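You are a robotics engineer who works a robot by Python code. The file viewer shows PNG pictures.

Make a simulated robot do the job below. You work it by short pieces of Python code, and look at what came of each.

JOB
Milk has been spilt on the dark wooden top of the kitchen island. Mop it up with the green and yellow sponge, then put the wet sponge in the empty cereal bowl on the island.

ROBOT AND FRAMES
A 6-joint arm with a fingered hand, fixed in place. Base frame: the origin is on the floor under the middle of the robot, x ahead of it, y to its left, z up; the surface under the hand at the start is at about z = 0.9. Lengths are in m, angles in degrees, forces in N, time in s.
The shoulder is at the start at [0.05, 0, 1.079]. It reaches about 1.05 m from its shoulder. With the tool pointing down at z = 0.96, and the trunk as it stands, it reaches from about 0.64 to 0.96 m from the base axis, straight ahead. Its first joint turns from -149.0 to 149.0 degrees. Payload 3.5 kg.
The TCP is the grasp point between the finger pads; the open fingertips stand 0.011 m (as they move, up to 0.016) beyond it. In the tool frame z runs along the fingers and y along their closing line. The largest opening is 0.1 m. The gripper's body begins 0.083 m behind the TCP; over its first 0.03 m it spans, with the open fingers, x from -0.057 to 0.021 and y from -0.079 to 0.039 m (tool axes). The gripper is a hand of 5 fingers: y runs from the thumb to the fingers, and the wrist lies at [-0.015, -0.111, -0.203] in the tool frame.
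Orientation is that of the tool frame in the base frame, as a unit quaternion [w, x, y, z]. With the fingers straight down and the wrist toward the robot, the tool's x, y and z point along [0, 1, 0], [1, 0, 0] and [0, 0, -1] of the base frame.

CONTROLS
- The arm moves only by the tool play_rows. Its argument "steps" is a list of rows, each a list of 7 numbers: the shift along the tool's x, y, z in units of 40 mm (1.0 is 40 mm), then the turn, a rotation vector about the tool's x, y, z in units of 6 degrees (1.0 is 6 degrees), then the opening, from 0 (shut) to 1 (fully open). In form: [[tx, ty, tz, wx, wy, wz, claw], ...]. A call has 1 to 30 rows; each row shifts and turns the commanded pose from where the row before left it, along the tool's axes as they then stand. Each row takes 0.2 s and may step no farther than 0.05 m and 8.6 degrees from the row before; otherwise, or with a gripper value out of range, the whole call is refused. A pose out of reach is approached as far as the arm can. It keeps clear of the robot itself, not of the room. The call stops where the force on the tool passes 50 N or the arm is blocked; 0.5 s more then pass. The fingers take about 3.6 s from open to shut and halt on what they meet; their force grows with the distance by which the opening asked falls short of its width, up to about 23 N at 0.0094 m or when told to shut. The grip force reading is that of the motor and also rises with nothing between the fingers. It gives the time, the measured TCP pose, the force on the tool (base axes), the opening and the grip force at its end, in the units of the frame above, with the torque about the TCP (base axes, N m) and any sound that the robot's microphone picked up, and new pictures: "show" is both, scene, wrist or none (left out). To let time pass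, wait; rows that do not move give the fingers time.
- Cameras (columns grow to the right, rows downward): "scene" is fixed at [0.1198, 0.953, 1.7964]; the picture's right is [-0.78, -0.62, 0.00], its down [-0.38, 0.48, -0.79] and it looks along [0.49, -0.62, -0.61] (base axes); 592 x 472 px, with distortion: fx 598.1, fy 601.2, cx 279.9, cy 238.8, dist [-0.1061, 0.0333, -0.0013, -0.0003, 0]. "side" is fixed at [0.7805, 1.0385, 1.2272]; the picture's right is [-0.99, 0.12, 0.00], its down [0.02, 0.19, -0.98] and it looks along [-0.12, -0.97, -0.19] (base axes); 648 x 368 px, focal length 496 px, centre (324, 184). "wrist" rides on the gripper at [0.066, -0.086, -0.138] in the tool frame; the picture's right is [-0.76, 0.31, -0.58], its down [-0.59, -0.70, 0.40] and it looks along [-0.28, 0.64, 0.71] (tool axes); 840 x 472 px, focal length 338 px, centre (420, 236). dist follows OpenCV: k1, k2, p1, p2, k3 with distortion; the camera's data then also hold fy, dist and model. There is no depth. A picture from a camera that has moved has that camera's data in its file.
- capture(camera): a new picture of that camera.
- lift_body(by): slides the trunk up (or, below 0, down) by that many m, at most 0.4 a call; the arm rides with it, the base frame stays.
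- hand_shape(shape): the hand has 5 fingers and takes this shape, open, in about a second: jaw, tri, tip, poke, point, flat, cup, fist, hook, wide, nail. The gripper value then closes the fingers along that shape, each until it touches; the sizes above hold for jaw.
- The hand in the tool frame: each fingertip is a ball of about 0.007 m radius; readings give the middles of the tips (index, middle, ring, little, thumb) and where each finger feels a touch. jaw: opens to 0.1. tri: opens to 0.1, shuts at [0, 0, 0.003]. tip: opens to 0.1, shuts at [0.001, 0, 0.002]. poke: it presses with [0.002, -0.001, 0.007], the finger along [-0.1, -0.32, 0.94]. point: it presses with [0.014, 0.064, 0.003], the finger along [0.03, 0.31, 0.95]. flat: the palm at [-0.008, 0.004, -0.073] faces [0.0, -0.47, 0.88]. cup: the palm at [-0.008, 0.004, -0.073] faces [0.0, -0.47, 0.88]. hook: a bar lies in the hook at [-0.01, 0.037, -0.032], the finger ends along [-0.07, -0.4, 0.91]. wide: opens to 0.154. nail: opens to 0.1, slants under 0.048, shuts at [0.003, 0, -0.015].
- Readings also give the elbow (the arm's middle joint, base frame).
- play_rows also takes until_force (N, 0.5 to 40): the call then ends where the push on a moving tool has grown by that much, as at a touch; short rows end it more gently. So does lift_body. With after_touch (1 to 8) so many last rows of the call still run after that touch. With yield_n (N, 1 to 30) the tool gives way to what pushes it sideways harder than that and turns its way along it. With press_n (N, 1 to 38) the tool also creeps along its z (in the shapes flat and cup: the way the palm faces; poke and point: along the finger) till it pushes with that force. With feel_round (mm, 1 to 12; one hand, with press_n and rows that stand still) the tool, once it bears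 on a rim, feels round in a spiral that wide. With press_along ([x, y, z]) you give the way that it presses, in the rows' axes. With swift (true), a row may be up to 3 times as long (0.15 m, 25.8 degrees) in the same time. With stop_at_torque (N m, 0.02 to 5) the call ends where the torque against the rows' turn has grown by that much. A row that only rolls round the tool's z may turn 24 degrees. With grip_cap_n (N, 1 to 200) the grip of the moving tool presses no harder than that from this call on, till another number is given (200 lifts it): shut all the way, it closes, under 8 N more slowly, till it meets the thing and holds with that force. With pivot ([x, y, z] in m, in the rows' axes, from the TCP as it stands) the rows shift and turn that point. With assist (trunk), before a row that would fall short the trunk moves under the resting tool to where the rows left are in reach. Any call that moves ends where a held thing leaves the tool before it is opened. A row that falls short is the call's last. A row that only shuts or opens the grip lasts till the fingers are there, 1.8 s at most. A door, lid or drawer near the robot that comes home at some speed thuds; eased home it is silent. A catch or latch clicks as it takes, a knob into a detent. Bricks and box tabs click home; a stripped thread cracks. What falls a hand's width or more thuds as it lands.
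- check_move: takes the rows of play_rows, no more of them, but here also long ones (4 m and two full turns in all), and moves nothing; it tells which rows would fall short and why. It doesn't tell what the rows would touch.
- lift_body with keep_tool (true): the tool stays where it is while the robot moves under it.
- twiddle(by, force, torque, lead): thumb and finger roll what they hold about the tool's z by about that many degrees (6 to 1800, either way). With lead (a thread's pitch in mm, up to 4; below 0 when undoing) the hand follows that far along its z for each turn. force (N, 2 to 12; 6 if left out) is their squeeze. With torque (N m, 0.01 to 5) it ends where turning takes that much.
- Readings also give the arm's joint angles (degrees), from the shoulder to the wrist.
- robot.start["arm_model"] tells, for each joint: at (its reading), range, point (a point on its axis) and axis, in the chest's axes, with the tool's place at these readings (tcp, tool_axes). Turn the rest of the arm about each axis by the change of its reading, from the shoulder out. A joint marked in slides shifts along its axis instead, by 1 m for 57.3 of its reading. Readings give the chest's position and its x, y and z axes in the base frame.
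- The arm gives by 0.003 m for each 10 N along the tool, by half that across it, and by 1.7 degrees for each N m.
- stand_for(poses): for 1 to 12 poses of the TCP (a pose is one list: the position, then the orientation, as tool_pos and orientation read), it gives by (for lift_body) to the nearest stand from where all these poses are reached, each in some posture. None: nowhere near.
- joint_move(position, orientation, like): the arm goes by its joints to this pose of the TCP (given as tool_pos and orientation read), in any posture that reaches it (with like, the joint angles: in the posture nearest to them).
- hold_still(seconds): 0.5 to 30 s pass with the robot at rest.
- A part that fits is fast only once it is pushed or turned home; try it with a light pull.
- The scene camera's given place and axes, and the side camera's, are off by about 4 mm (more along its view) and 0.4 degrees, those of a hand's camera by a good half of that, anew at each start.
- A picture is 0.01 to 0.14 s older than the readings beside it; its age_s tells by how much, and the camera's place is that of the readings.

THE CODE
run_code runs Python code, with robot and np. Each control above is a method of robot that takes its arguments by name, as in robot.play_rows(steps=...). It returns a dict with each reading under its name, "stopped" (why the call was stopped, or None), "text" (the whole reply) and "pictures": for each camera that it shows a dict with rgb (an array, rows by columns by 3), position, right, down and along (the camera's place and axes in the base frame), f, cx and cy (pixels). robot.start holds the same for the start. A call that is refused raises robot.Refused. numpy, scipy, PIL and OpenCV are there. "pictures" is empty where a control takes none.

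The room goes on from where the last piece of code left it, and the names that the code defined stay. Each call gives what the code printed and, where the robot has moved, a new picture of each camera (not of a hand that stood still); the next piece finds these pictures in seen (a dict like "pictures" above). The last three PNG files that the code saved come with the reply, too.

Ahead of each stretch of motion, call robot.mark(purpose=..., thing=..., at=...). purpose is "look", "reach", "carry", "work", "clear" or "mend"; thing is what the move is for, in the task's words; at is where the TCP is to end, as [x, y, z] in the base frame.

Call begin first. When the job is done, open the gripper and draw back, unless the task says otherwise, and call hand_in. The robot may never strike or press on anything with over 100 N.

Request:
begin()

```text
The code runs in /workdir/runs/start0.
time_s: 0.0
tool_pos: [0.7411, 0.0344, 1.2403]
orientation: [0.0, 0.708, 0.707, 0.0]
contact_force: [0.5, -0.9, 0.7]
ft_torque: [-0.05, -0.02, -0.02]
finger_gap: 0.0998
grip_force: 0.1
shape: jaw
fingertips: [[0.006, 0.0551, 0.0001], [-0.011, 0.056, 0.0043], [-0.0279, 0.057, -0.0002], [-0.0426, 0.0525, -0.0213], [0.0006, -0.0584, 0.0035]]
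joint angles: [-1.9, 122.1, 0.0, 11.8, -1.1, -85.1, 1.6]
elbow: [0.5465, 0.0161, 1.3882]
trunk travel left (down, up): [-0.574, 0.136]
chest position: [-0.0003, 0.0009, 1.0783]
chest axes: [[1.0, 0.0, 0.0005], [0.0, 1.0, -0.0007], [-0.0005, 0.0007, 1.0]]
at 0 s; pictures: scene, wrist, side
```

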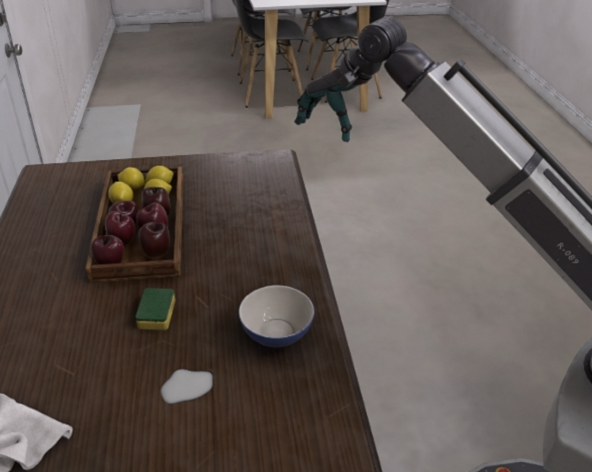

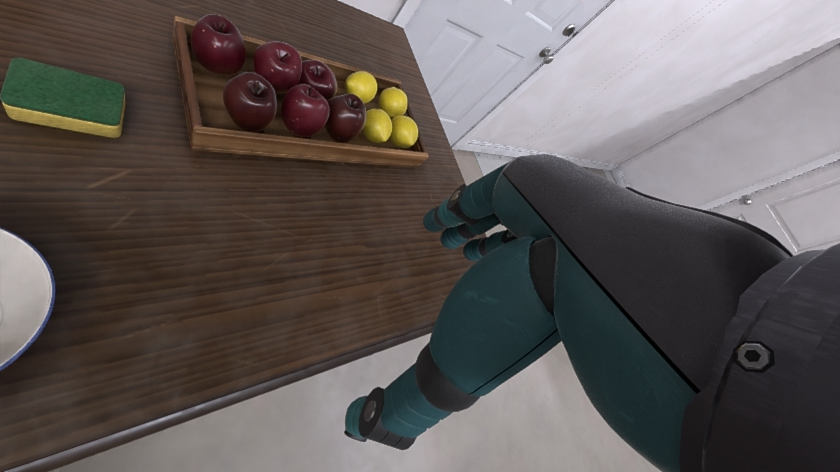

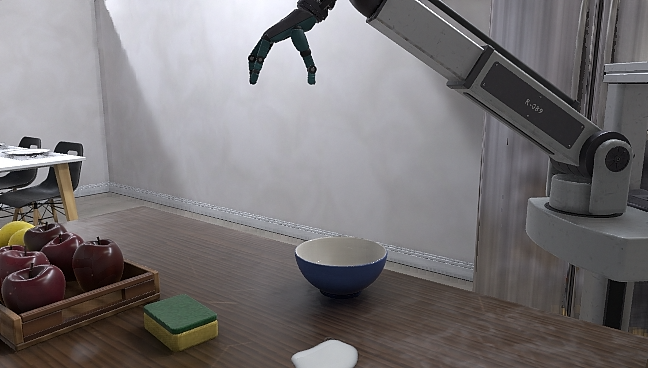

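```python
from PIL import Image
import cv2
s=robot.start
print({k:v for k,v in s.items() if k not in('pictures','text')})
for k,p in s['pictures'].items():
    print(k,{a:b for a,b in p.items() if a!='rgb'})
P=s['pictures']
def crop(img,box,sc,name):
    im=Image.fromarray(img).crop(box); im=im.resize((im.width*sc,im.height*sc),Image.BICUBIC); im.save(name)
crop(P['scene']['rgb'],(110,260,330,420),5,'a.png')
crop(P['side']['rgb'],(120,220,420,368),4,'b.png')
crop(P['wrist']['rgb'],(0,30,160,160),6,'c.png')
```

```text
{'stopped': None, 'time_s': 0.0, 'tool_pos': [0.7411, 0.0344, 1.2403], 'orientation': [0.0, 0.708, 0.707, 0.0], 'contact_force': [0.5, -0.9, 0.7], 'ft_torque': [-0.05, -0.02, -0.02], 'finger_gap': 0.0998, 'grip_force': 0.1, 'shape': 'jaw', 'fingertips': [[0.006, 0.0551, 0.0001], [-0.011, 0.056, 0.0043], [-0.0279, 0.057, -0.0002], [-0.0426, 0.0525, -0.0213], [0.0006, -0.0584, 0.0035]], 'joint angles': [-1.9, 122.1, 0.0, 11.8, -1.1, -85.1, 1.6], 'elbow': [0.5465, 0.0161, 1.3882], 'trunk travel left (down, up)': [-0.574, 0.136], 'chest position': [-0.0003, 0.0009, 1.0783], 'chest axes': [[1.0, 0.0, 0.0005], [0.0, 1.0, -0.0007], [-0.0005, 0.0007, 1.0]], 'arm_model': {'at': [-1.87, 122.12, 0.0, 11.8, -1.13, -85.14, 1.59], 'range': [[-147.0, 147.0], [38.0, 138.0], [0.0, 0.0], [0.0, 19.0], [-164.0, 164.0], [-115.0, 115.0], [-172.0, 172.0]], 'point': [[0.0505, -0.0007, -0.1297], [0.0506, -0.0008, 0.0003], [0.3554, 0.0091, 0.1915], [0.5467, 0.0152, 0.3116], [0.5467, 0.0152, 0.3116], [0.6314, 0.018, 0.3647], [0.6705, 0.018, 0.3128]], 'axis': [[-0.0005, 0.0007, -1.0], [0.0327, -0.9995, -0.0007], [0.0, 0.0, 0.0], [0.8467, 0.0273, 0.5313], [0.8467, 0.0273, 0.5313], [0.0223, -0.9996, 0.0159], [0.6014, 0.0007, -0.7989]], 'slides': [False, False, False, True, False, False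, False], 'tcp': [0.7425, 0.0331, 0.1617], 'tool_axes': [[-0.0001, 1.0, 0.0008], [1.0, 0.0001, -0.0005], [-0.0005, 0.0008, -1.0]]}}
scene {'position': array([0.1198, 0.953 , 1.7964]), 'right': array([-0.7823, -0.6229,  0.    ]), 'down': array([-0.3794,  0.4764, -0.7932]), 'along': array([ 0.4941, -0.6205, -0.609 ]), 'f': 598.1, 'cx': 279.9, 'cy': 238.8, 'fy': 601.2, 'dist': array([-0.1061,  0.0333, -0.0013, -0.0003,  0.    ]), 'model': 'radial', 'age_s': 0.044}
wrist {'position': array([0.6543, 0.1013, 1.3793]), 'right': array([ 0.3066, -0.757 ,  0.577 ]), 'down': array([-0.7022, -0.5891, -0.3997]), 'along': array([ 0.6425, -0.2827, -0.7122]), 'f': 337.7, 'cx': 420.0, 'cy': 236.0, 'age_s': 0.026}
side {'position': array([0.7805, 1.0385, 1.2272]), 'right': array([-0.9927,  0.1206,  0.    ]), 'down': array([ 0.0234,  0.1927, -0.981 ]), 'along': array([-0.1183, -0.9738, -0.1942]), 'f': 495.5, 'cx': 324.0, 'cy': 184.0, 'age_s': 0.092}
at 0 s; pictures: a.png, b.png, c.png
```

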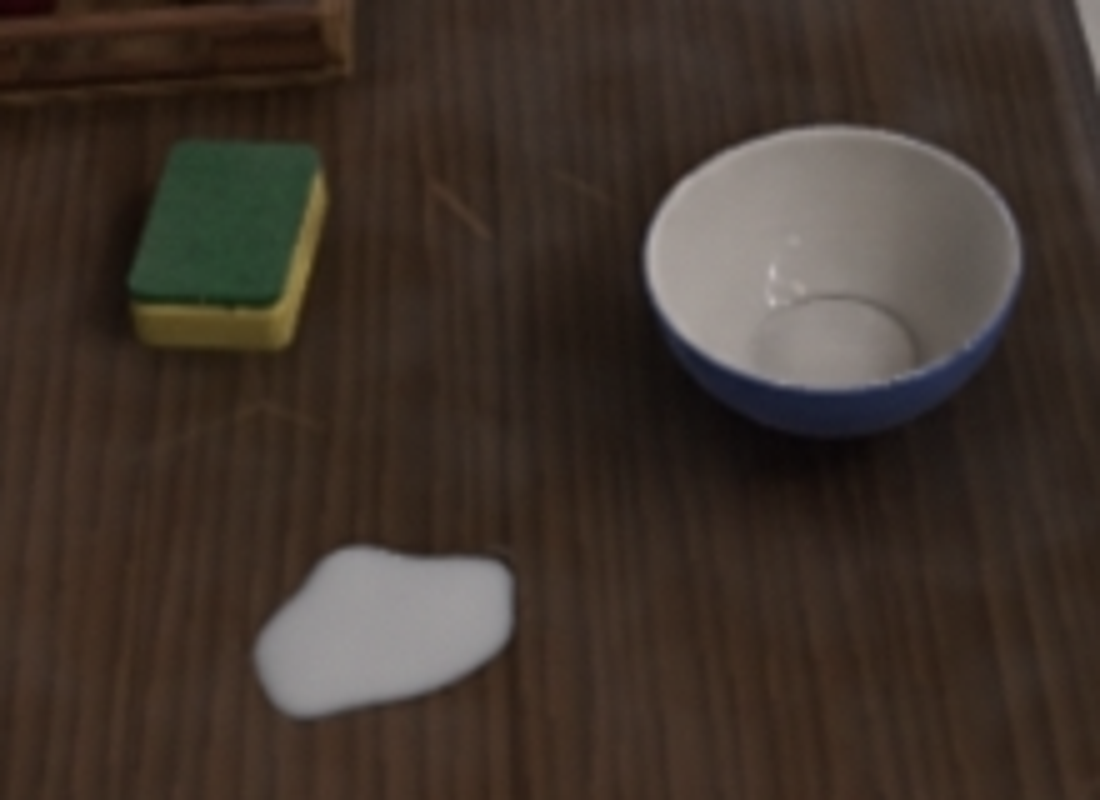

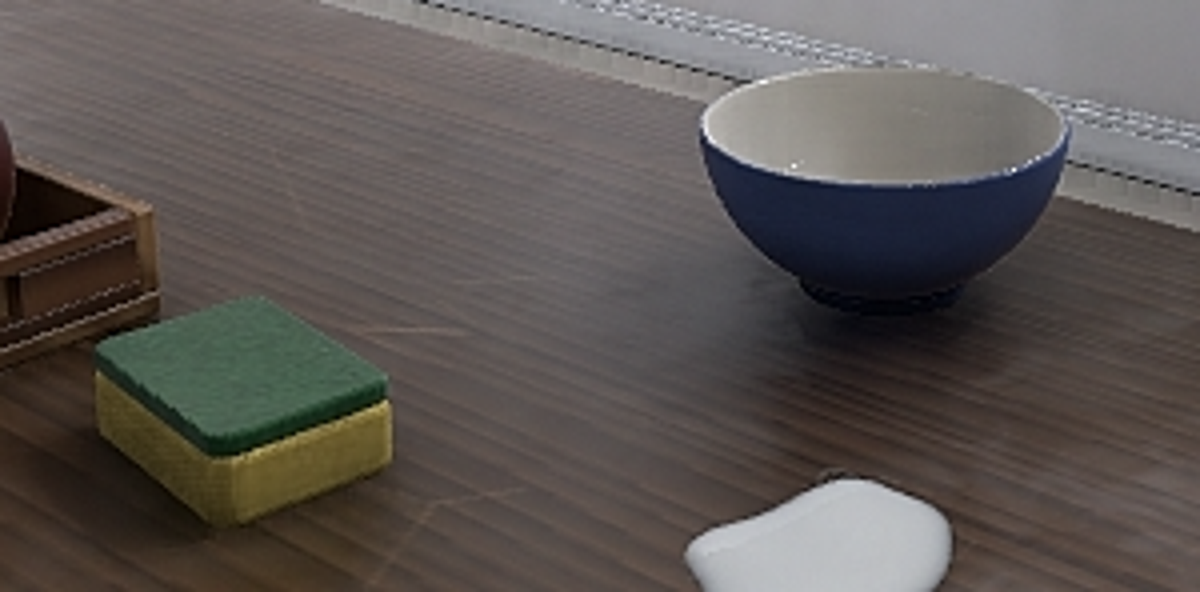

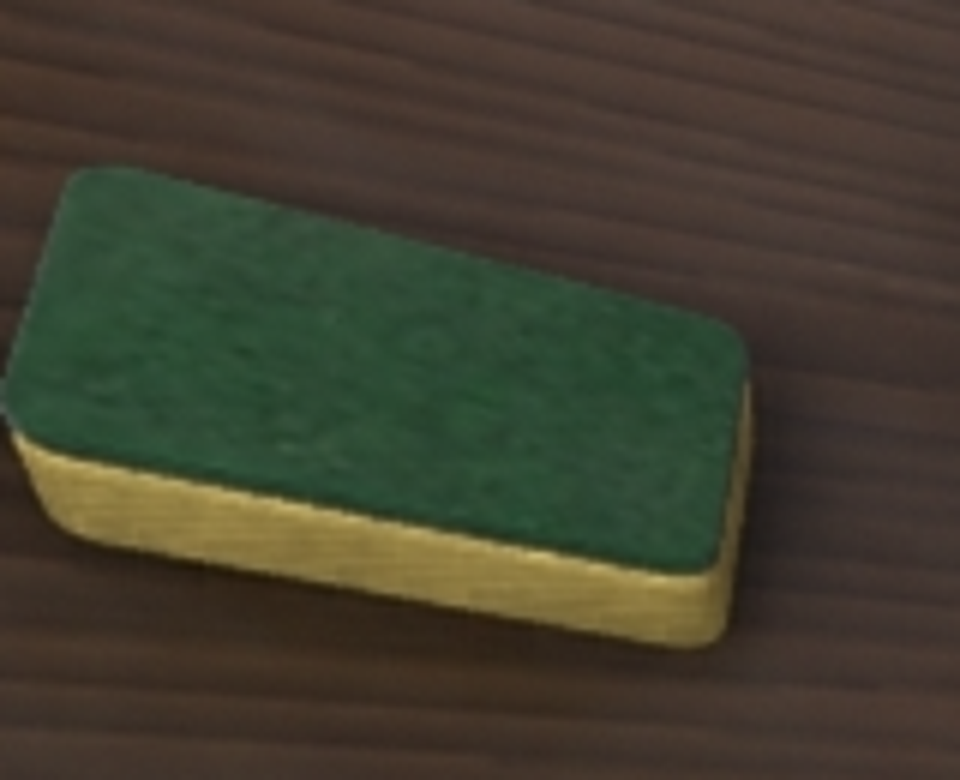

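```python
from scipy.spatial.transform import Rotation as Rot
from scipy.optimize import least_squares
def ray(p,u,v):
    if 'dist' in p:
        K=np.array([[p['f'],0,p['cx']],[0,p['fy'],p['cy']],[0,0,1]])
        x,y=cv2.undistortPoints(np.array([[[u,v]]],float),K,np.array(p['dist']))[0,0]
    else: x,y=(u-p['cx'])/p['f'],(v-p['cy'])/p['f']
    d=x*np.array(p['right'])+y*np.array(p['down'])+np.array(p['along'])
    return np.array(p['position']),d/np.linalg.norm(d)
def proj(p,X):
    X=np.atleast_2d(X)-p['position']
    c=np.stack([X@p['right'],X@p['down'],X@p['along']],1)
    K=np.array([[p['f'],0,p['cx']],[0,p.get('fy',p['f']),p['cy']],[0,0,1]])
    return cv2.projectPoints(c,np.zeros(3),np.zeros(3),K,np.array(p.get('dist',np.zeros(5)),float))[0][:,0]
def onz(p,u,v,z):
    o,d=ray(p,u,v); return o+d*(z-o[2])/d[2]
def tri(rs):
    A=sum(np.eye(3)-np.outer(d,d) for o,d in rs); b=sum((np.eye(3)-np.outer(d,d))@o for o,d in rs)
    X=np.linalg.solve(A,b); return X,[np.linalg.norm(np.cross(X-o,d)) for o,d in rs]
np.set_printoptions(precision=4,suppress=True)
sc=lambda u,v:(110+u/5-.5,260+v/5-.5)
sd=lambda u,v:(120+u/4-.5,220+v/4-.5)
wr=lambda u,v:(u/6-.5,30+v/6-.5)
C={'A':((177,139),(92,348),(760,328)),'B':((322,144),(256,293),(718,568)),'C':((279,300),(393,378),(-8,418)),'D':((126,292),(221,442),(82,152))}
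X={}
for k,(a,b,c) in C.items():
    rs=[ray(P['scene'],*sc(*a)),ray(P['side'],*sd(*b)),ray(P['wrist'],*wr(*c))]
    X[k],e=tri(rs); print(k,X[k],np.array(e),tri(rs[:2])[0],tri(rs[1:])[0])
for a,b in('AB','BC','CD','DA'):
    d=X[b]-X[a];print(a,b,np.linalg.norm(d),np.degrees(np.arctan2(d[1],d[0])))
print(sum(X.values())/4)
print('bottom D',tri([ray(P['scene'],*sc(134,348)),ray(P['side'],*sd(224,531))]))
print('bottom C',tri([ray(P['scene'],*sc(287,353)),ray(P['side'],*sd(395,462)),ray(P['wrist'],*wr(52,537))]))
# milk
def milkc(p,seed,thr):
    g=p['rgb'].min(2); n,l=cv2.connectedComponents((g>thr).astype(np.uint8)); m=(l==l[seed[1],seed[0]]).astype(np.uint8)
    return cv2.findContours(m,cv2.RETR_EXTERNAL,cv2.CHAIN_APPROX_NONE)[0][0][:,0]
m1=milkc(P['scene'],(186,385),90); m2=milkc(P['side'],(330,358),150)
for z in(.89,.9,.91):
    a=np.array([onz(P['scene'],*q,z) for q in m1]); b=np.array([onz(P['side'],*q,z) for q in m2])
    print(z,a.min(0),a.max(0),b.min(0),b.max(0))
# bowl
rim1=[sc(*q) for q in[(645,258),(830,126),(1022,250),(830,390),(700,165),(960,163),(968,348),(700,350)]]
rim2=[sd(*q) for q in[(700,130),(1071,127),(885,68),(885,186),(790,173),(1000,175)]]
rim3=[(0,228),(40,254),(55,295),(40,333),(0,370)]
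def res(x):
    r=[]
    for n,pts in(('scene',rim1),('side',rim2),('wrist',rim3)):
        t=np.linspace(0,2*np.pi,1500); c=proj(P[n],np.stack([x[0]+x[3]*np.cos(t),x[1]+x[3]*np.sin(t),x[2]+0*t],1))
        for q in pts: r.append(cv2.pointPolygonTest(c.astype(np.float32),(float(q[0]),float(q[1])),True))
    return r
f=least_squares(res,[.68,.3,.97,.07],diff_step=1e-3);print(f.x,np.array(f.fun))
```

```text
A [0.9517 0.3808 0.9284] [0.0049 0.0027 0.0035] [0.9478 0.385  0.9307] [0.9524 0.3786 0.9309]
B [0.9005 0.3435 0.9286] [0.0052 0.0039 0.0018] [0.8984 0.3461 0.9301] [0.9014 0.3417 0.9314]
C [0.8449 0.4207 0.9292] [0.0053 0.0039 0.002 ] [0.8431 0.4227 0.9305] [0.846  0.4186 0.9321]
D [0.8957 0.4577 0.9297] [0.0046 0.0028 0.0032] [0.8923 0.4613 0.9321] [0.8964 0.4552 0.9322]
A B 0.06337548440211083 -143.9345924635212
B C 0.09518069109711855 125.74536914299756
C D 0.06288213870315465 36.05223843562293
D A 0.09517223982217464 -53.956645548520925
[0.8982 0.4007 0.929 ]
bottom D (array([0.892 , 0.4634, 0.9027]), [np.float64(0.004004799504674764), np.float64(0.0040047995046749735)])
bottom C (array([0.8454, 0.4201, 0.8982]), [np.float64(0.005728592074085797), np.float64(0.004562792287451119), np.float64(0.0018006852012078028)])
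0.89 [0.6707 0.4465 0.89  ] [0.7526 0.5465 0.89  ] [0.6684 0.4272 0.89  ] [0.7517 0.4954 0.89  ]
0.9 [0.6646 0.4521 0.9   ] [0.7456 0.551  0.9   ] [0.6717 0.4454 0.9   ] [0.7526 0.5115 0.9   ]
0.91 [0.6585 0.4577 0.91  ] [0.7386 0.5555 0.91  ] [0.675  0.4635 0.91  ] [0.7534 0.5276 0.91  ]
[0.6605 0.2859 0.9662 0.0751] [ 0.0668  2.6247  0.0383 -2.3154  2.1506  2.7164 -1.5976 -1.5944 -0.336
  0.9544 -0.7238  2.0017  2.6058  2.0461 -0.2815 -0.3317 -0.7885 -0.6001
  0.3987]
at 0 s; pictures: none, as the robot has not moved
```

```python
R0=np.array([[0,1,0],[1,0,0],[0,0,-1.]]).T
def ori(yaw,lean):
    return Rot.from_euler('z',yaw,degrees=True).as_matrix()@Rot.from_euler('y',-lean,degrees=True).as_matrix()@R0
def q2R(q): return Rot.from_quat([q[1],q[2],q[3],q[0]]).as_matrix()
def R2q(R):
    q=Rot.from_matrix(R).as_quat(); return [q[3],q[0],q[1],q[2]]
def pose(r): return np.array(r['tool_pos']),q2R(r['orientation'])
def rows_from(p,R,seq):
    out=[]
    for p2,R2,g in seq:
        out.append([*(R.T@(p2-p)/.04),*(Rot.from_matrix(R.T@R2).as_rotvec(degrees=True)/6),g]); p,R=p2,R2
    return [[float(v) for v in r] for r in out]
def line(p,R,p2,R2,g,n,g0=None,ease=True):
    w=Rot.from_matrix(R.T@R2).as_rotvec(); out=[]
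    for i in range(1,n+1):
        t=i/n
        if ease: t=.5*t+.5*(3*t*t-2*t**3)
        out.append((p+(np.array(p2)-p)*t,R@Rot.from_rotvec(w*t).as_matrix(),g if g0 is None else g0+(g-g0)*t))
    return out
def brief(r):
    print({k:v for k,v in r.items() if k not in('pictures','text','chest axes','elbow','shape')})
last=robot.start
p,R=pose(last)
S=np.array([.898,.401,.917])
for lean in(0,4,5,6,7,8,10):
    Rg=ori(36,lean); pg=S+Rg[:,0]*.006
    c=robot.check_move(steps=rows_from(p,R,[(pg-Rg[:,2]*.08,Rg,1),(pg,Rg,1)]))
    print(lean,Rg[:,2],c['text'])
Rg=ori(36,7)
print(robot.check_move(steps=rows_from(p,R,[(np.array(q),Rg,1) for q in[(.708,.5,.917),(.77,.56,.917),(.64,.45,.917),(.66,.286,1.03),(.66,.286,.945)]]))['text'])
# top view
def topview(p,z=.9,x0=.5,x1=1.05,y0=.15,y1=.75,res=.0007):
    xs=np.arange(x1,x0,-res); ys=np.arange(y1,y0,-res)
    Y,Xx=np.meshgrid(ys,xs); uv=proj(p,np.stack([Xx.ravel(),Y.ravel(),z+0*Y.ravel()],1)).reshape(*Y.shape,2).astype(np.float32)
    im=cv2.remap(p['rgb'],uv[...,0],uv[...,1],cv2.INTER_CUBIC)
    for x in np.arange(np.ceil(x0*10)/10,x1,.1):
        for y in np.arange(np.ceil(y0*10)/10,y1,.1):
            c=(int((y1-y)/res),int((x1-x)/res)); cv2.circle(im,c,2,(255,0,0),-1); cv2.putText(im,f'{x:.1f},{y:.1f}',c,0,.35,(255,255,0))
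    return im
Image.fromarray(topview(P['scene'])).save('a.png')
```

```text
0 [ 0.  0. -1.] would fall short: row 1, 2 (row 1: joint 3 at its end (1 is at the shoulder); short by 0.037 m and 3.0 degrees; no clear posture reaches the last pose from here; it does with the tool turned by [18.0, -24.0, 0.0] degrees about the base axes; with assist the robot looks for a place from which the rows are in reach)
fingertips at the last pose, as now bent (base frame): [[0.936, 0.443, 0.917], [0.947, 0.43, 0.913], [0.957, 0.417, 0.917], [0.963, 0.402, 0.938], [0.848, 0.372, 0.914]]
4 [ 0.0564  0.041  -0.9976] would fall short: row 1 (row 1: joint 3 at its end (1 is at the shoulder); short by 0.004 m and 0.0 degrees; the last pose is in reach with the trunk moved by 0.05 m; with assist the robot looks for a place from which the rows are in reach)
fingertips at the last pose, as now bent (base frame): [[0.935, 0.443, 0.921], [0.947, 0.431, 0.917], [0.957, 0.417, 0.921], [0.961, 0.401, 0.942], [0.848, 0.372, 0.91]]
5 [ 0.0705  0.0512 -0.9962] every row is in reach
fingertips at the last pose, as now bent (base frame): [[0.935, 0.443, 0.922], [0.947, 0.431, 0.918], [0.957, 0.417, 0.922], [0.961, 0.401, 0.943], [0.848, 0.372, 0.909]]
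6 [ 0.0846  0.0614 -0.9945] every row is in reach
fingertips at the last pose, as now bent (base frame): [[0.935, 0.443, 0.923], [0.947, 0.43, 0.919], [0.957, 0.416, 0.923], [0.961, 0.401, 0.944], [0.848, 0.372, 0.908]]
7 [ 0.0986  0.0716 -0.9925] every row is in reach
fingertips at the last pose, as now bent (base frame): [[0.935, 0.443, 0.924], [0.947, 0.43, 0.92], [0.957, 0.416, 0.924], [0.96, 0.4, 0.945], [0.848, 0.372, 0.907]]
8 [ 0.1126  0.0818 -0.9903] every row is in reach
fingertips at the last pose, as now bent (base frame): [[0.935, 0.443, 0.925], [0.947, 0.43, 0.921], [0.957, 0.416, 0.925], [0.96, 0.4, 0.946], [0.849, 0.372, 0.906]]
10 [ 0.1405  0.1021 -0.9848] every row is in reach
fingertips at the last pose, as now bent (base frame): [[0.935, 0.442, 0.927], [0.947, 0.43, 0.923], [0.956, 0.416, 0.927], [0.959, 0.4, 0.947], [0.849, 0.372, 0.904]]
every row is in reach
fingertips at the last pose, as now bent (base frame): [[0.701, 0.323, 0.952], [0.713, 0.31, 0.948], [0.723, 0.296, 0.952], [0.726, 0.28, 0.973], [0.614, 0.252, 0.935]]
at 0 s; pictures: scene, wrist, side, a.png
```

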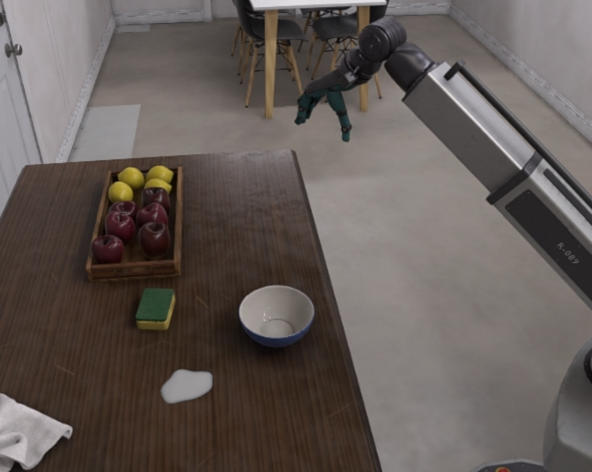

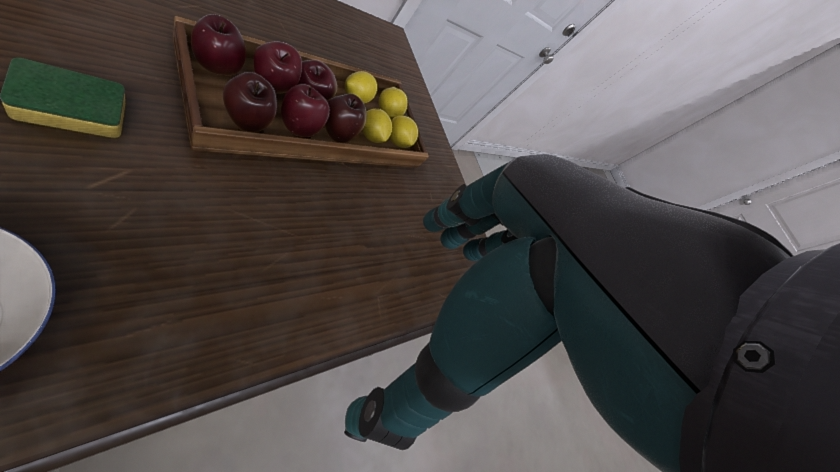

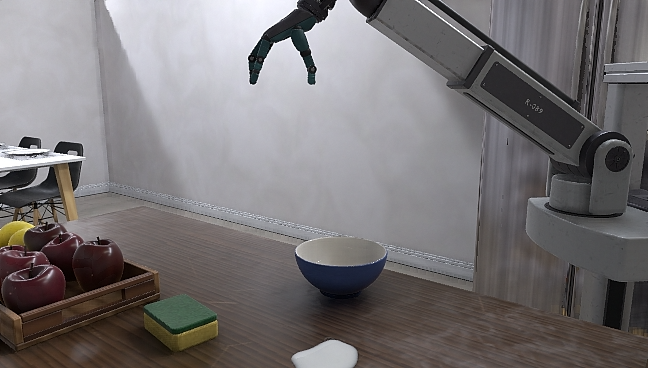

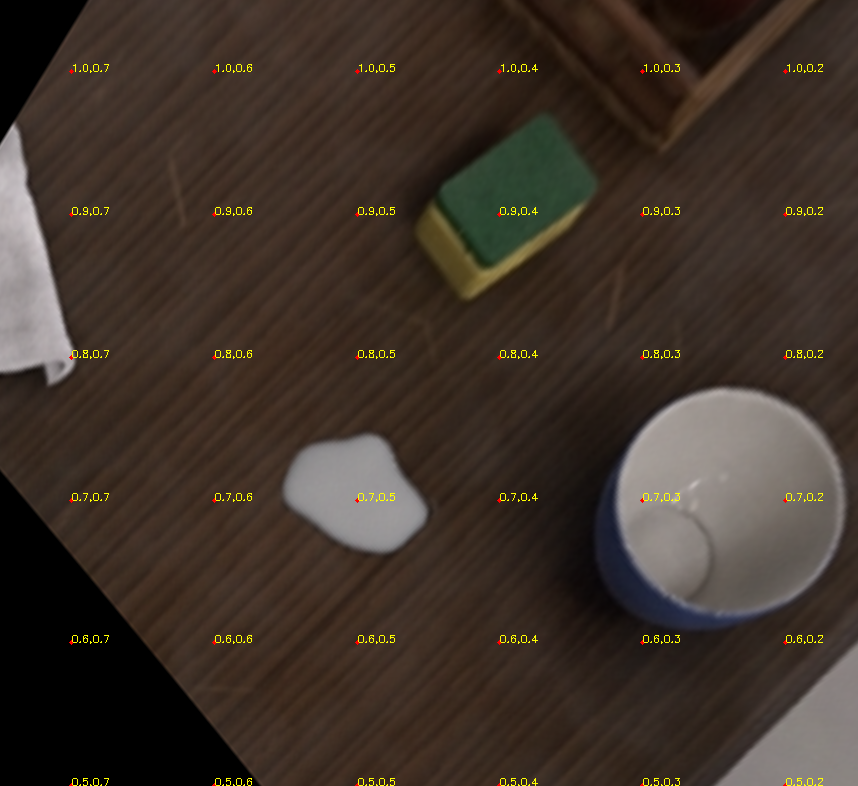

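```python
Rg=ori(36,6); S=np.array([.898,.401,.923]); pg=S+Rg[:,0]*.005
pre=pg-Rg[:,2]*.065
p,R=pose(last)
rows=rows_from(p,R,line(p,R,pre,Rg,1,14))
print(robot.check_move(steps=rows)['text'])
robot.mark(purpose='reach',thing='green and yellow sponge',at=pg.tolist())
last=robot.play_rows(steps=rows); brief(last)
```

```text
every row is in reach
fingertips at the last pose, as now bent (base frame): [[0.93, 0.438, 0.994], [0.942, 0.426, 0.99], [0.952, 0.412, 0.994], [0.956, 0.396, 1.015], [0.843, 0.367, 0.979]]
{'stopped': None, 'time_s': 3.8, 'tool_pos': [0.8893, 0.403, 0.9872], 'orientation': [0.026, 0.453, 0.89, 0.046], 'contact_force': [0.5, -0.4, 0.1], 'ft_torque': [0.02, 0.0, 0.0], 'finger_gap': 0.0998, 'grip_force': 0.1, 'fingertips': [[0.006, 0.0551, 0.0001], [-0.011, 0.056, 0.0043], [-0.0279, 0.057, -0.0002], [-0.0426, 0.0525, -0.0213], [0.0006, -0.0584, 0.0035]], 'joint angles': [-22.9, 97.0, 0.0, 19.0, 10.8, -55.2, -16.0], "joints allow a turn about the tool's z of": [40.0, 0.0], 'trunk travel left (down, up)': [-0.574, 0.136], 'chest position': [-0.0005, 0.0009, 1.0798]}
at 4 s; pictures: scene, wrist, side
```

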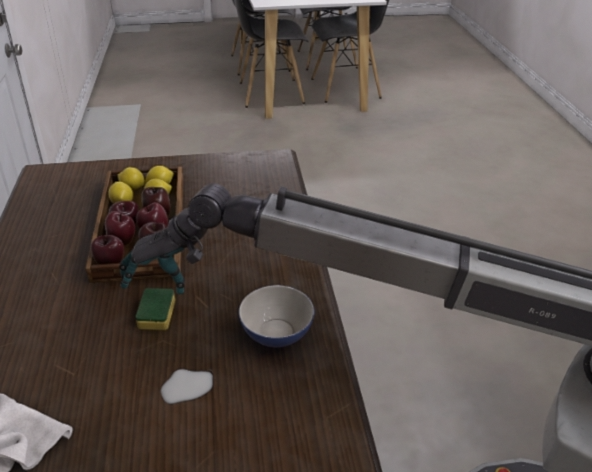

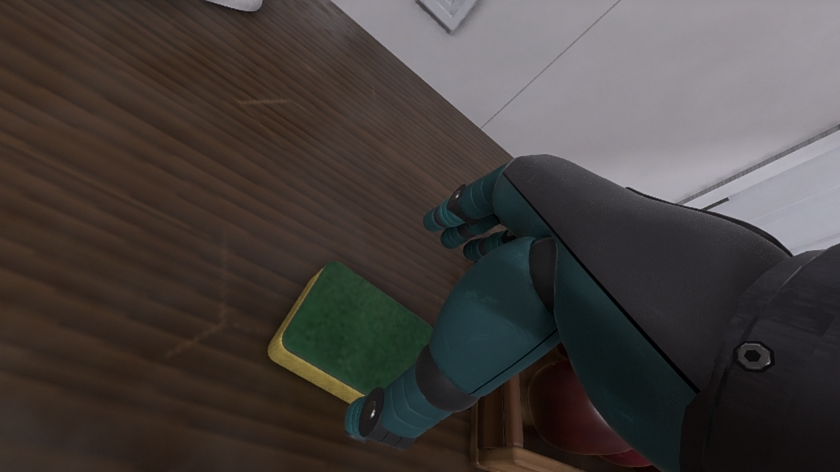

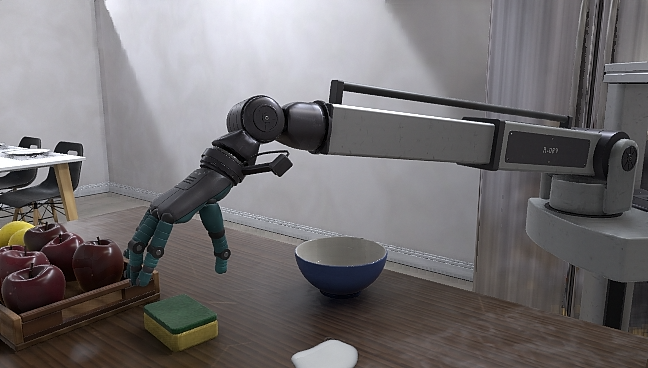

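```python
P1={k:dict(v) for k,v in seen.items()}
def box(c,yaw,L=.095,W=.063,H=.03):
    a=np.radians(yaw); u=np.array([np.cos(a),np.sin(a),0]); v=np.array([-np.sin(a),np.cos(a),0])
    return np.array([np.array(c)+u*W/2*i+v*L/2*j+np.array([0,0,H/2*k]) for k in(1,-1) for i,j in((1,-1),(-1,-1),(-1,1),(1,1))])
def overlay(p,bx,scl,name,B=None,pts=None):
    im=Image.fromarray(p['rgb']).crop(bx); im=np.array(im.resize((im.width*scl,im.height*scl),Image.BICUBIC))
    f=lambda X:[tuple(int(round(t)) for t in q) for q in (proj(p,X)+.5-np.array(bx[:2]))*scl]
    if B is not None:
        q=f(B)
        for i in range(4):
            for a,b in((i,(i+1)%4),(4+i,4+(i+1)%4),(i,i+4)): cv2.line(im,q[a],q[b],(255,0,0),1)
    if pts is not None:
        for q in f(pts): cv2.circle(im,q,3,(255,255,0),-1)
    Image.fromarray(im).save(name)
def tips(r):
    p,R=pose(r); return p+np.array(r['fingertips'])@R.T
B=box((.898,.401,.915),36)
overlay(seen['wrist'],(240,180,520,460),4,'a.png',B,tips(last))
overlay(seen['side'],(110,230,260,368),7,'b.png',B,tips(last))
overlay(seen['scene'],(100,240,220,350),8,'c.png',B,tips(last))
```

```text
at 4 s; pictures: a.png, b.png, c.png
```

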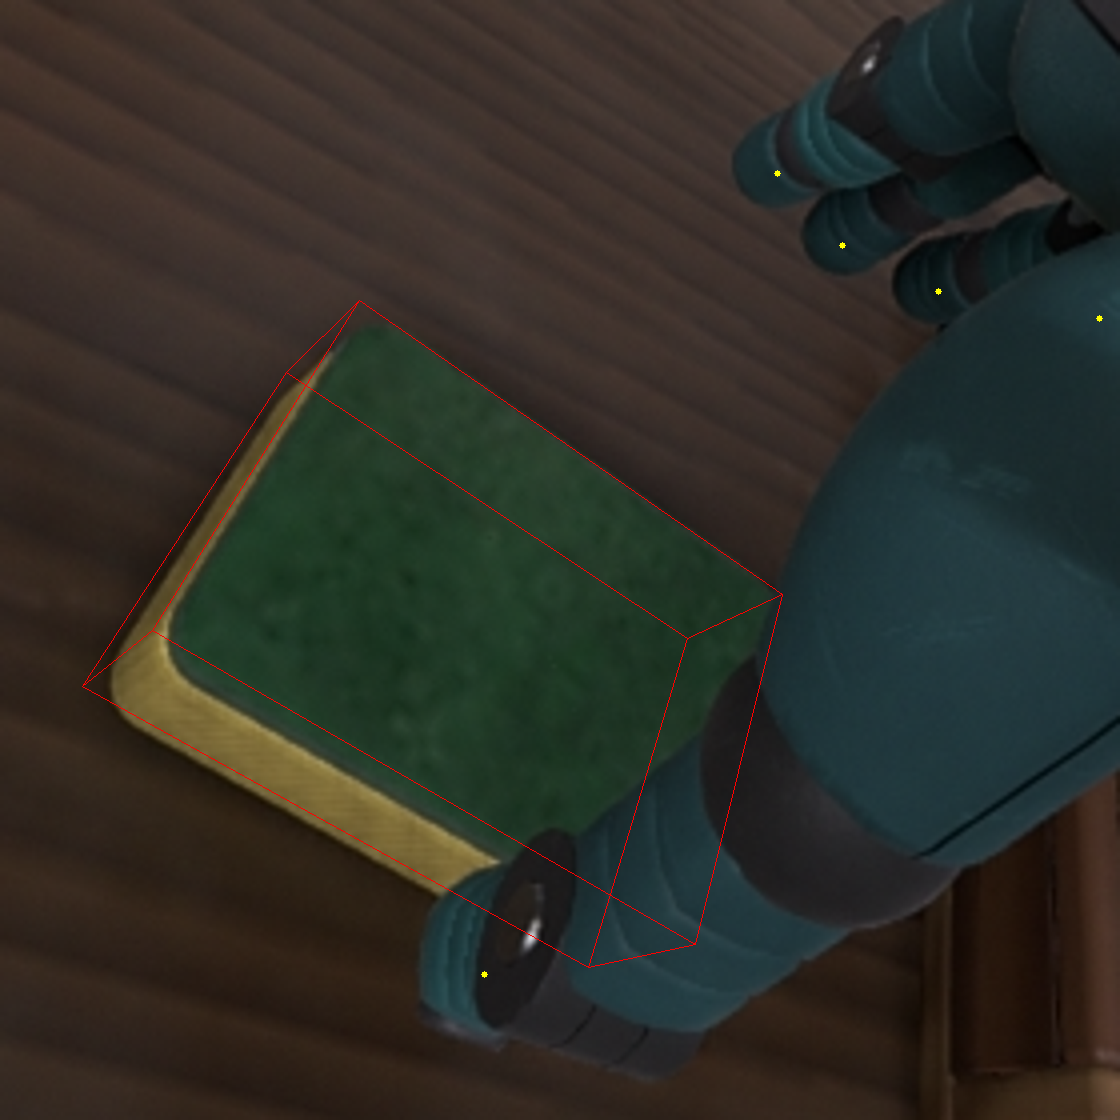

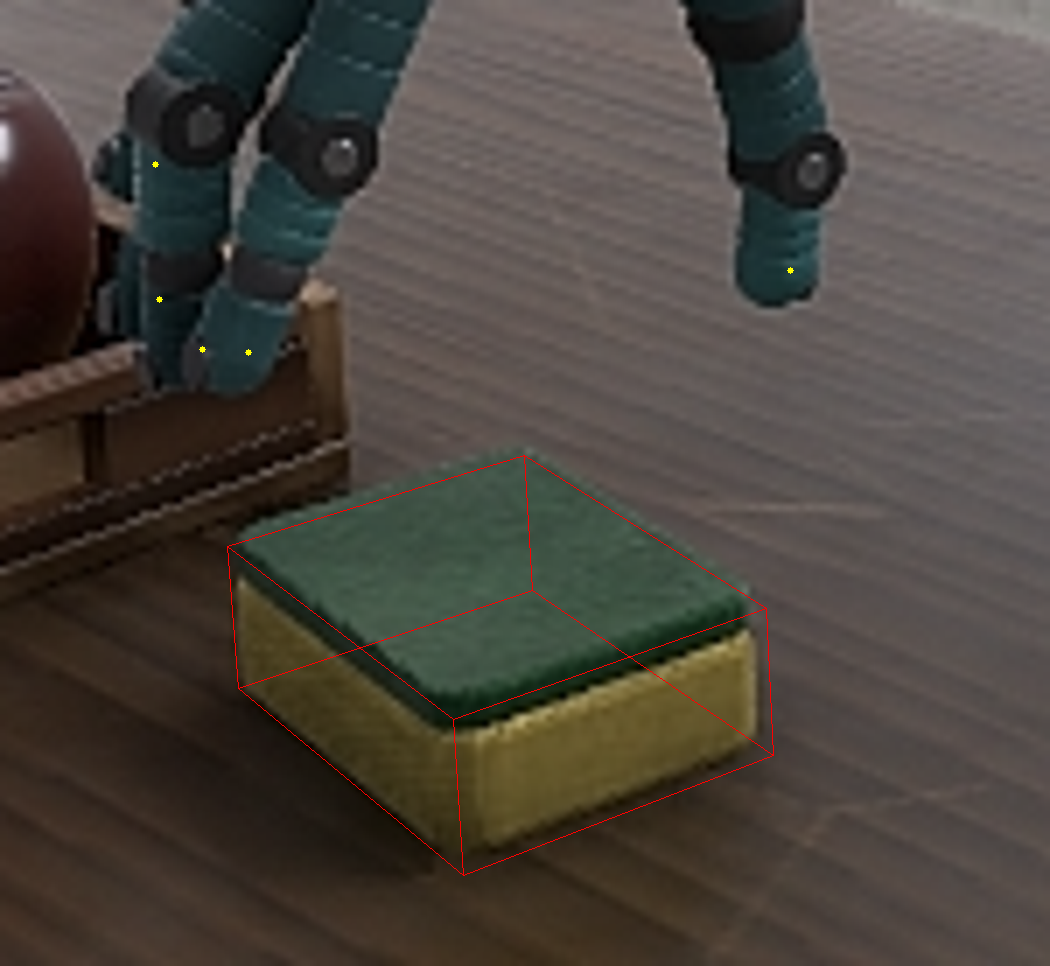

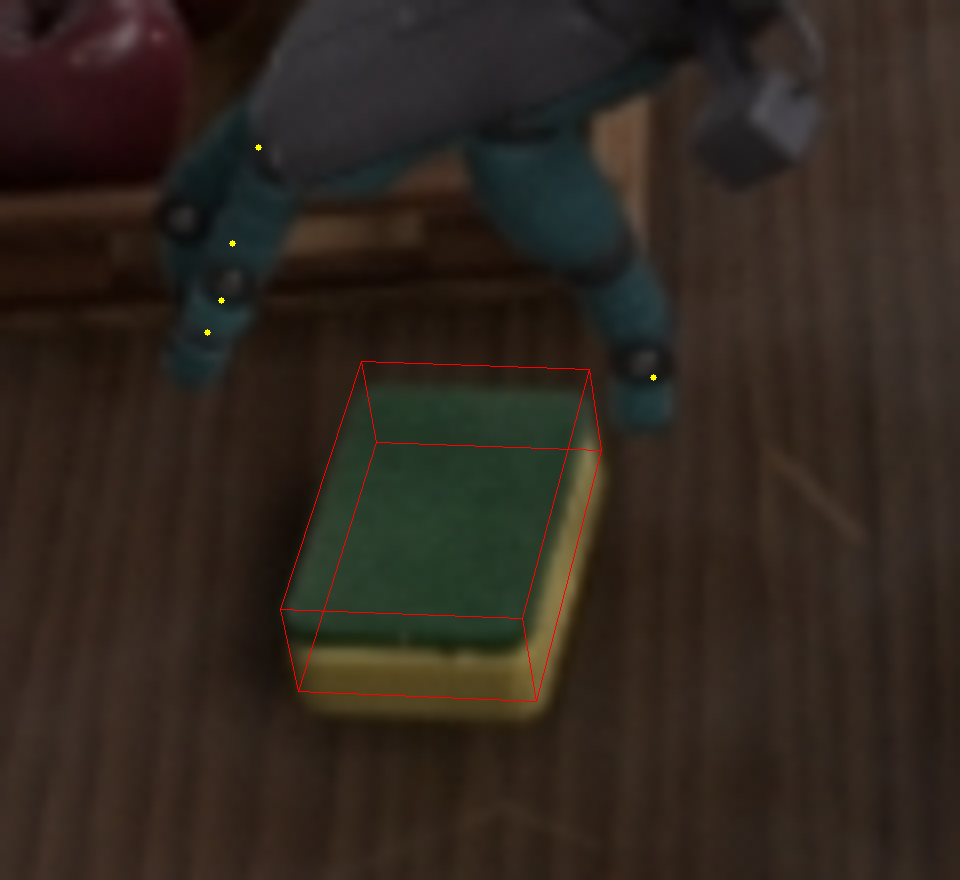

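```python
S=np.array([.897,.3995,.922]); pg=S+Rg[:,0]*.005
p,R=pose(last)
robot.mark(purpose='reach',thing='green and yellow sponge',at=pg.tolist())
last=robot.play_rows(steps=rows_from(p,R,line(p,R,pg,Rg,.84,6,g0=1))); brief(last); print(tips(last))
if last['stopped'] is None and np.linalg.norm(last['contact_force'])<4:
    last=robot.play_rows(steps=[[0,0,0,0,0,0,.45],[0,0,0,0,0,0,.45]],grip_cap_n=12); brief(last); print(tips(last))
```

```text
{'stopped': None, 'time_s': 5.5, 'tool_pos': [0.8944, 0.4019, 0.9238], 'orientation': [0.022, 0.453, 0.89, 0.046], 'contact_force': [0.5, 0.5, 0.2], 'ft_torque': [0.0, 0.01, 0.01], 'finger_gap': 0.0803, 'grip_force': 0.0, 'fingertips': [[0.0064, 0.0474, 0.0021], [-0.0115, 0.0496, 0.0044], [-0.0264, 0.0501, 0.0012], [-0.0443, 0.0487, -0.0184], [0.0, -0.0501, 0.0032]], 'joint angles': [-22.5, 92.5, 0.0, 18.9, 12.1, -51.0, -17.5], "joints allow a turn about the tool's z of": [40.0, 0.0], 'trunk travel left (down, up)': [-0.574, 0.136], 'chest position': [-0.0005, 0.0009, 1.0798]}
[[0.9289 0.4349 0.9266]
 [0.9414 0.4219 0.9244]
 [0.9503 0.41   0.9276]
 [0.9582 0.3935 0.947 ]
 [0.8544 0.3728 0.9155]]
{'stopped': None, 'time_s': 7.4, 'tool_pos': [0.8945, 0.402, 0.9243], 'orientation': [0.022, 0.453, 0.89, 0.046], 'contact_force': [-0.1, 0.3, 1.2], 'mean force': [0.06, 0.0, 0.44], 'ft_torque': [0.04, 0.01, 0.01], 'finger_gap': 0.0392, 'grip_force': 2.6, 'fingertips': [[0.0062, 0.0223, 0.0038], [-0.0113, 0.0242, 0.0033], [-0.0279, 0.0211, 0.0011], [-0.0427, 0.0199, -0.0109], [0.0003, -0.0314, 0.003]], 'joint angles': [-22.5, 92.5, 0.0, 18.9, 12.1, -51.0, -17.5], "joints allow a turn about the tool's z of": [40.0, 0.0], 'trunk travel left (down, up)': [-0.574, 0.136], 'chest position': [-0.0006, 0.0009, 1.0798]}
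[[0.9091 0.4203 0.9228]
 [0.9209 0.4072 0.9235]
 [0.928  0.3919 0.9253]
 [0.9348 0.3785 0.9371]
 [0.8693 0.384  0.9181]]
at 7 s; pictures: scene, wrist, side
```

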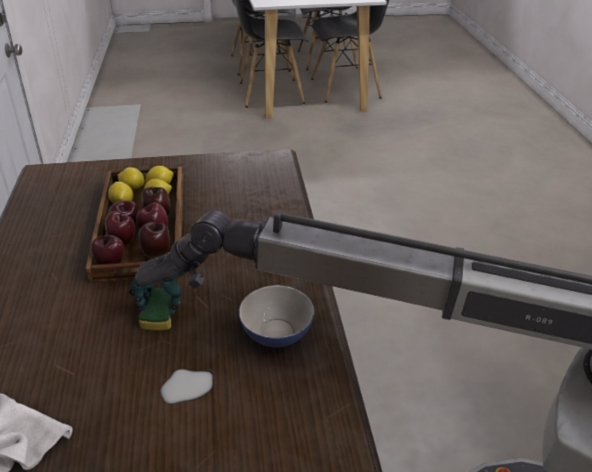

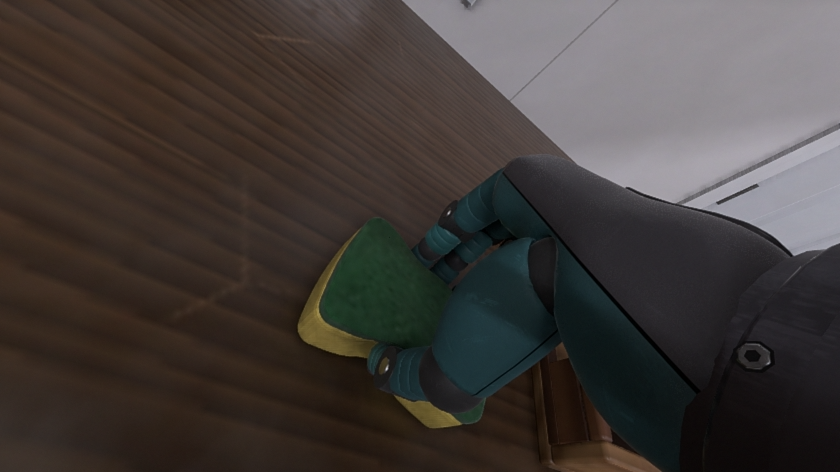

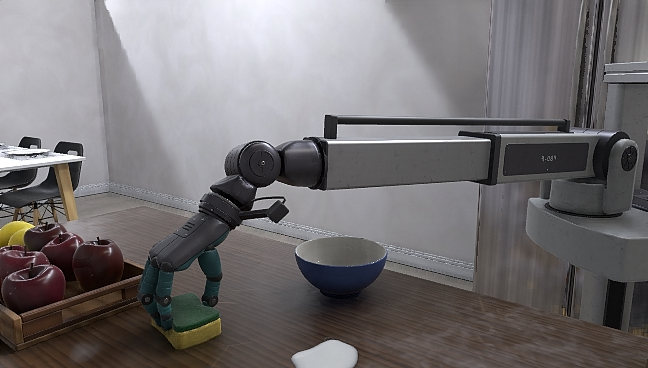

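```python
print(last['text'])
B=box((.897,.3995,.915),36)
overlay(seen['wrist'],(270,180,530,450),4,'a.png',None,tips(last))
overlay(seen['side'],(110,230,260,368),7,'b.png',None,tips(last))
overlay(seen['scene'],(100,240,220,350),8,'c.png',None,None)
```

```text
time_s: 7.4
tool_pos: [0.8945, 0.402, 0.9243]
orientation: [0.022, 0.453, 0.89, 0.046]
contact_force: [-0.1, 0.3, 1.2]
mean force: [0.06, 0.0, 0.44]
ft_torque: [0.04, 0.01, 0.01]
finger_gap: 0.0392
grip_force: 2.6
shape: jaw
fingertips: [[0.0062, 0.0223, 0.0038], [-0.0113, 0.0242, 0.0033], [-0.0279, 0.0211, 0.0011], [-0.0427, 0.0199, -0.0109], [0.0003, -0.0314, 0.003]]
joint angles: [-22.5, 92.5, 0.0, 18.9, 12.1, -51.0, -17.5]
elbow: [0.7043, 0.2737, 1.1118]
joints allow a turn about the tool's z of: [40.0, 0.0]
trunk travel left (down, up): [-0.574, 0.136]
chest position: [-0.0006, 0.0009, 1.0798]
chest axes: [[1.0, 0.0, 0.0002], [0.0, 1.0, -0.0014], [-0.0002, 0.0014, 1.0]]
at 7 s; pictures: a.png, b.png, c.png
```

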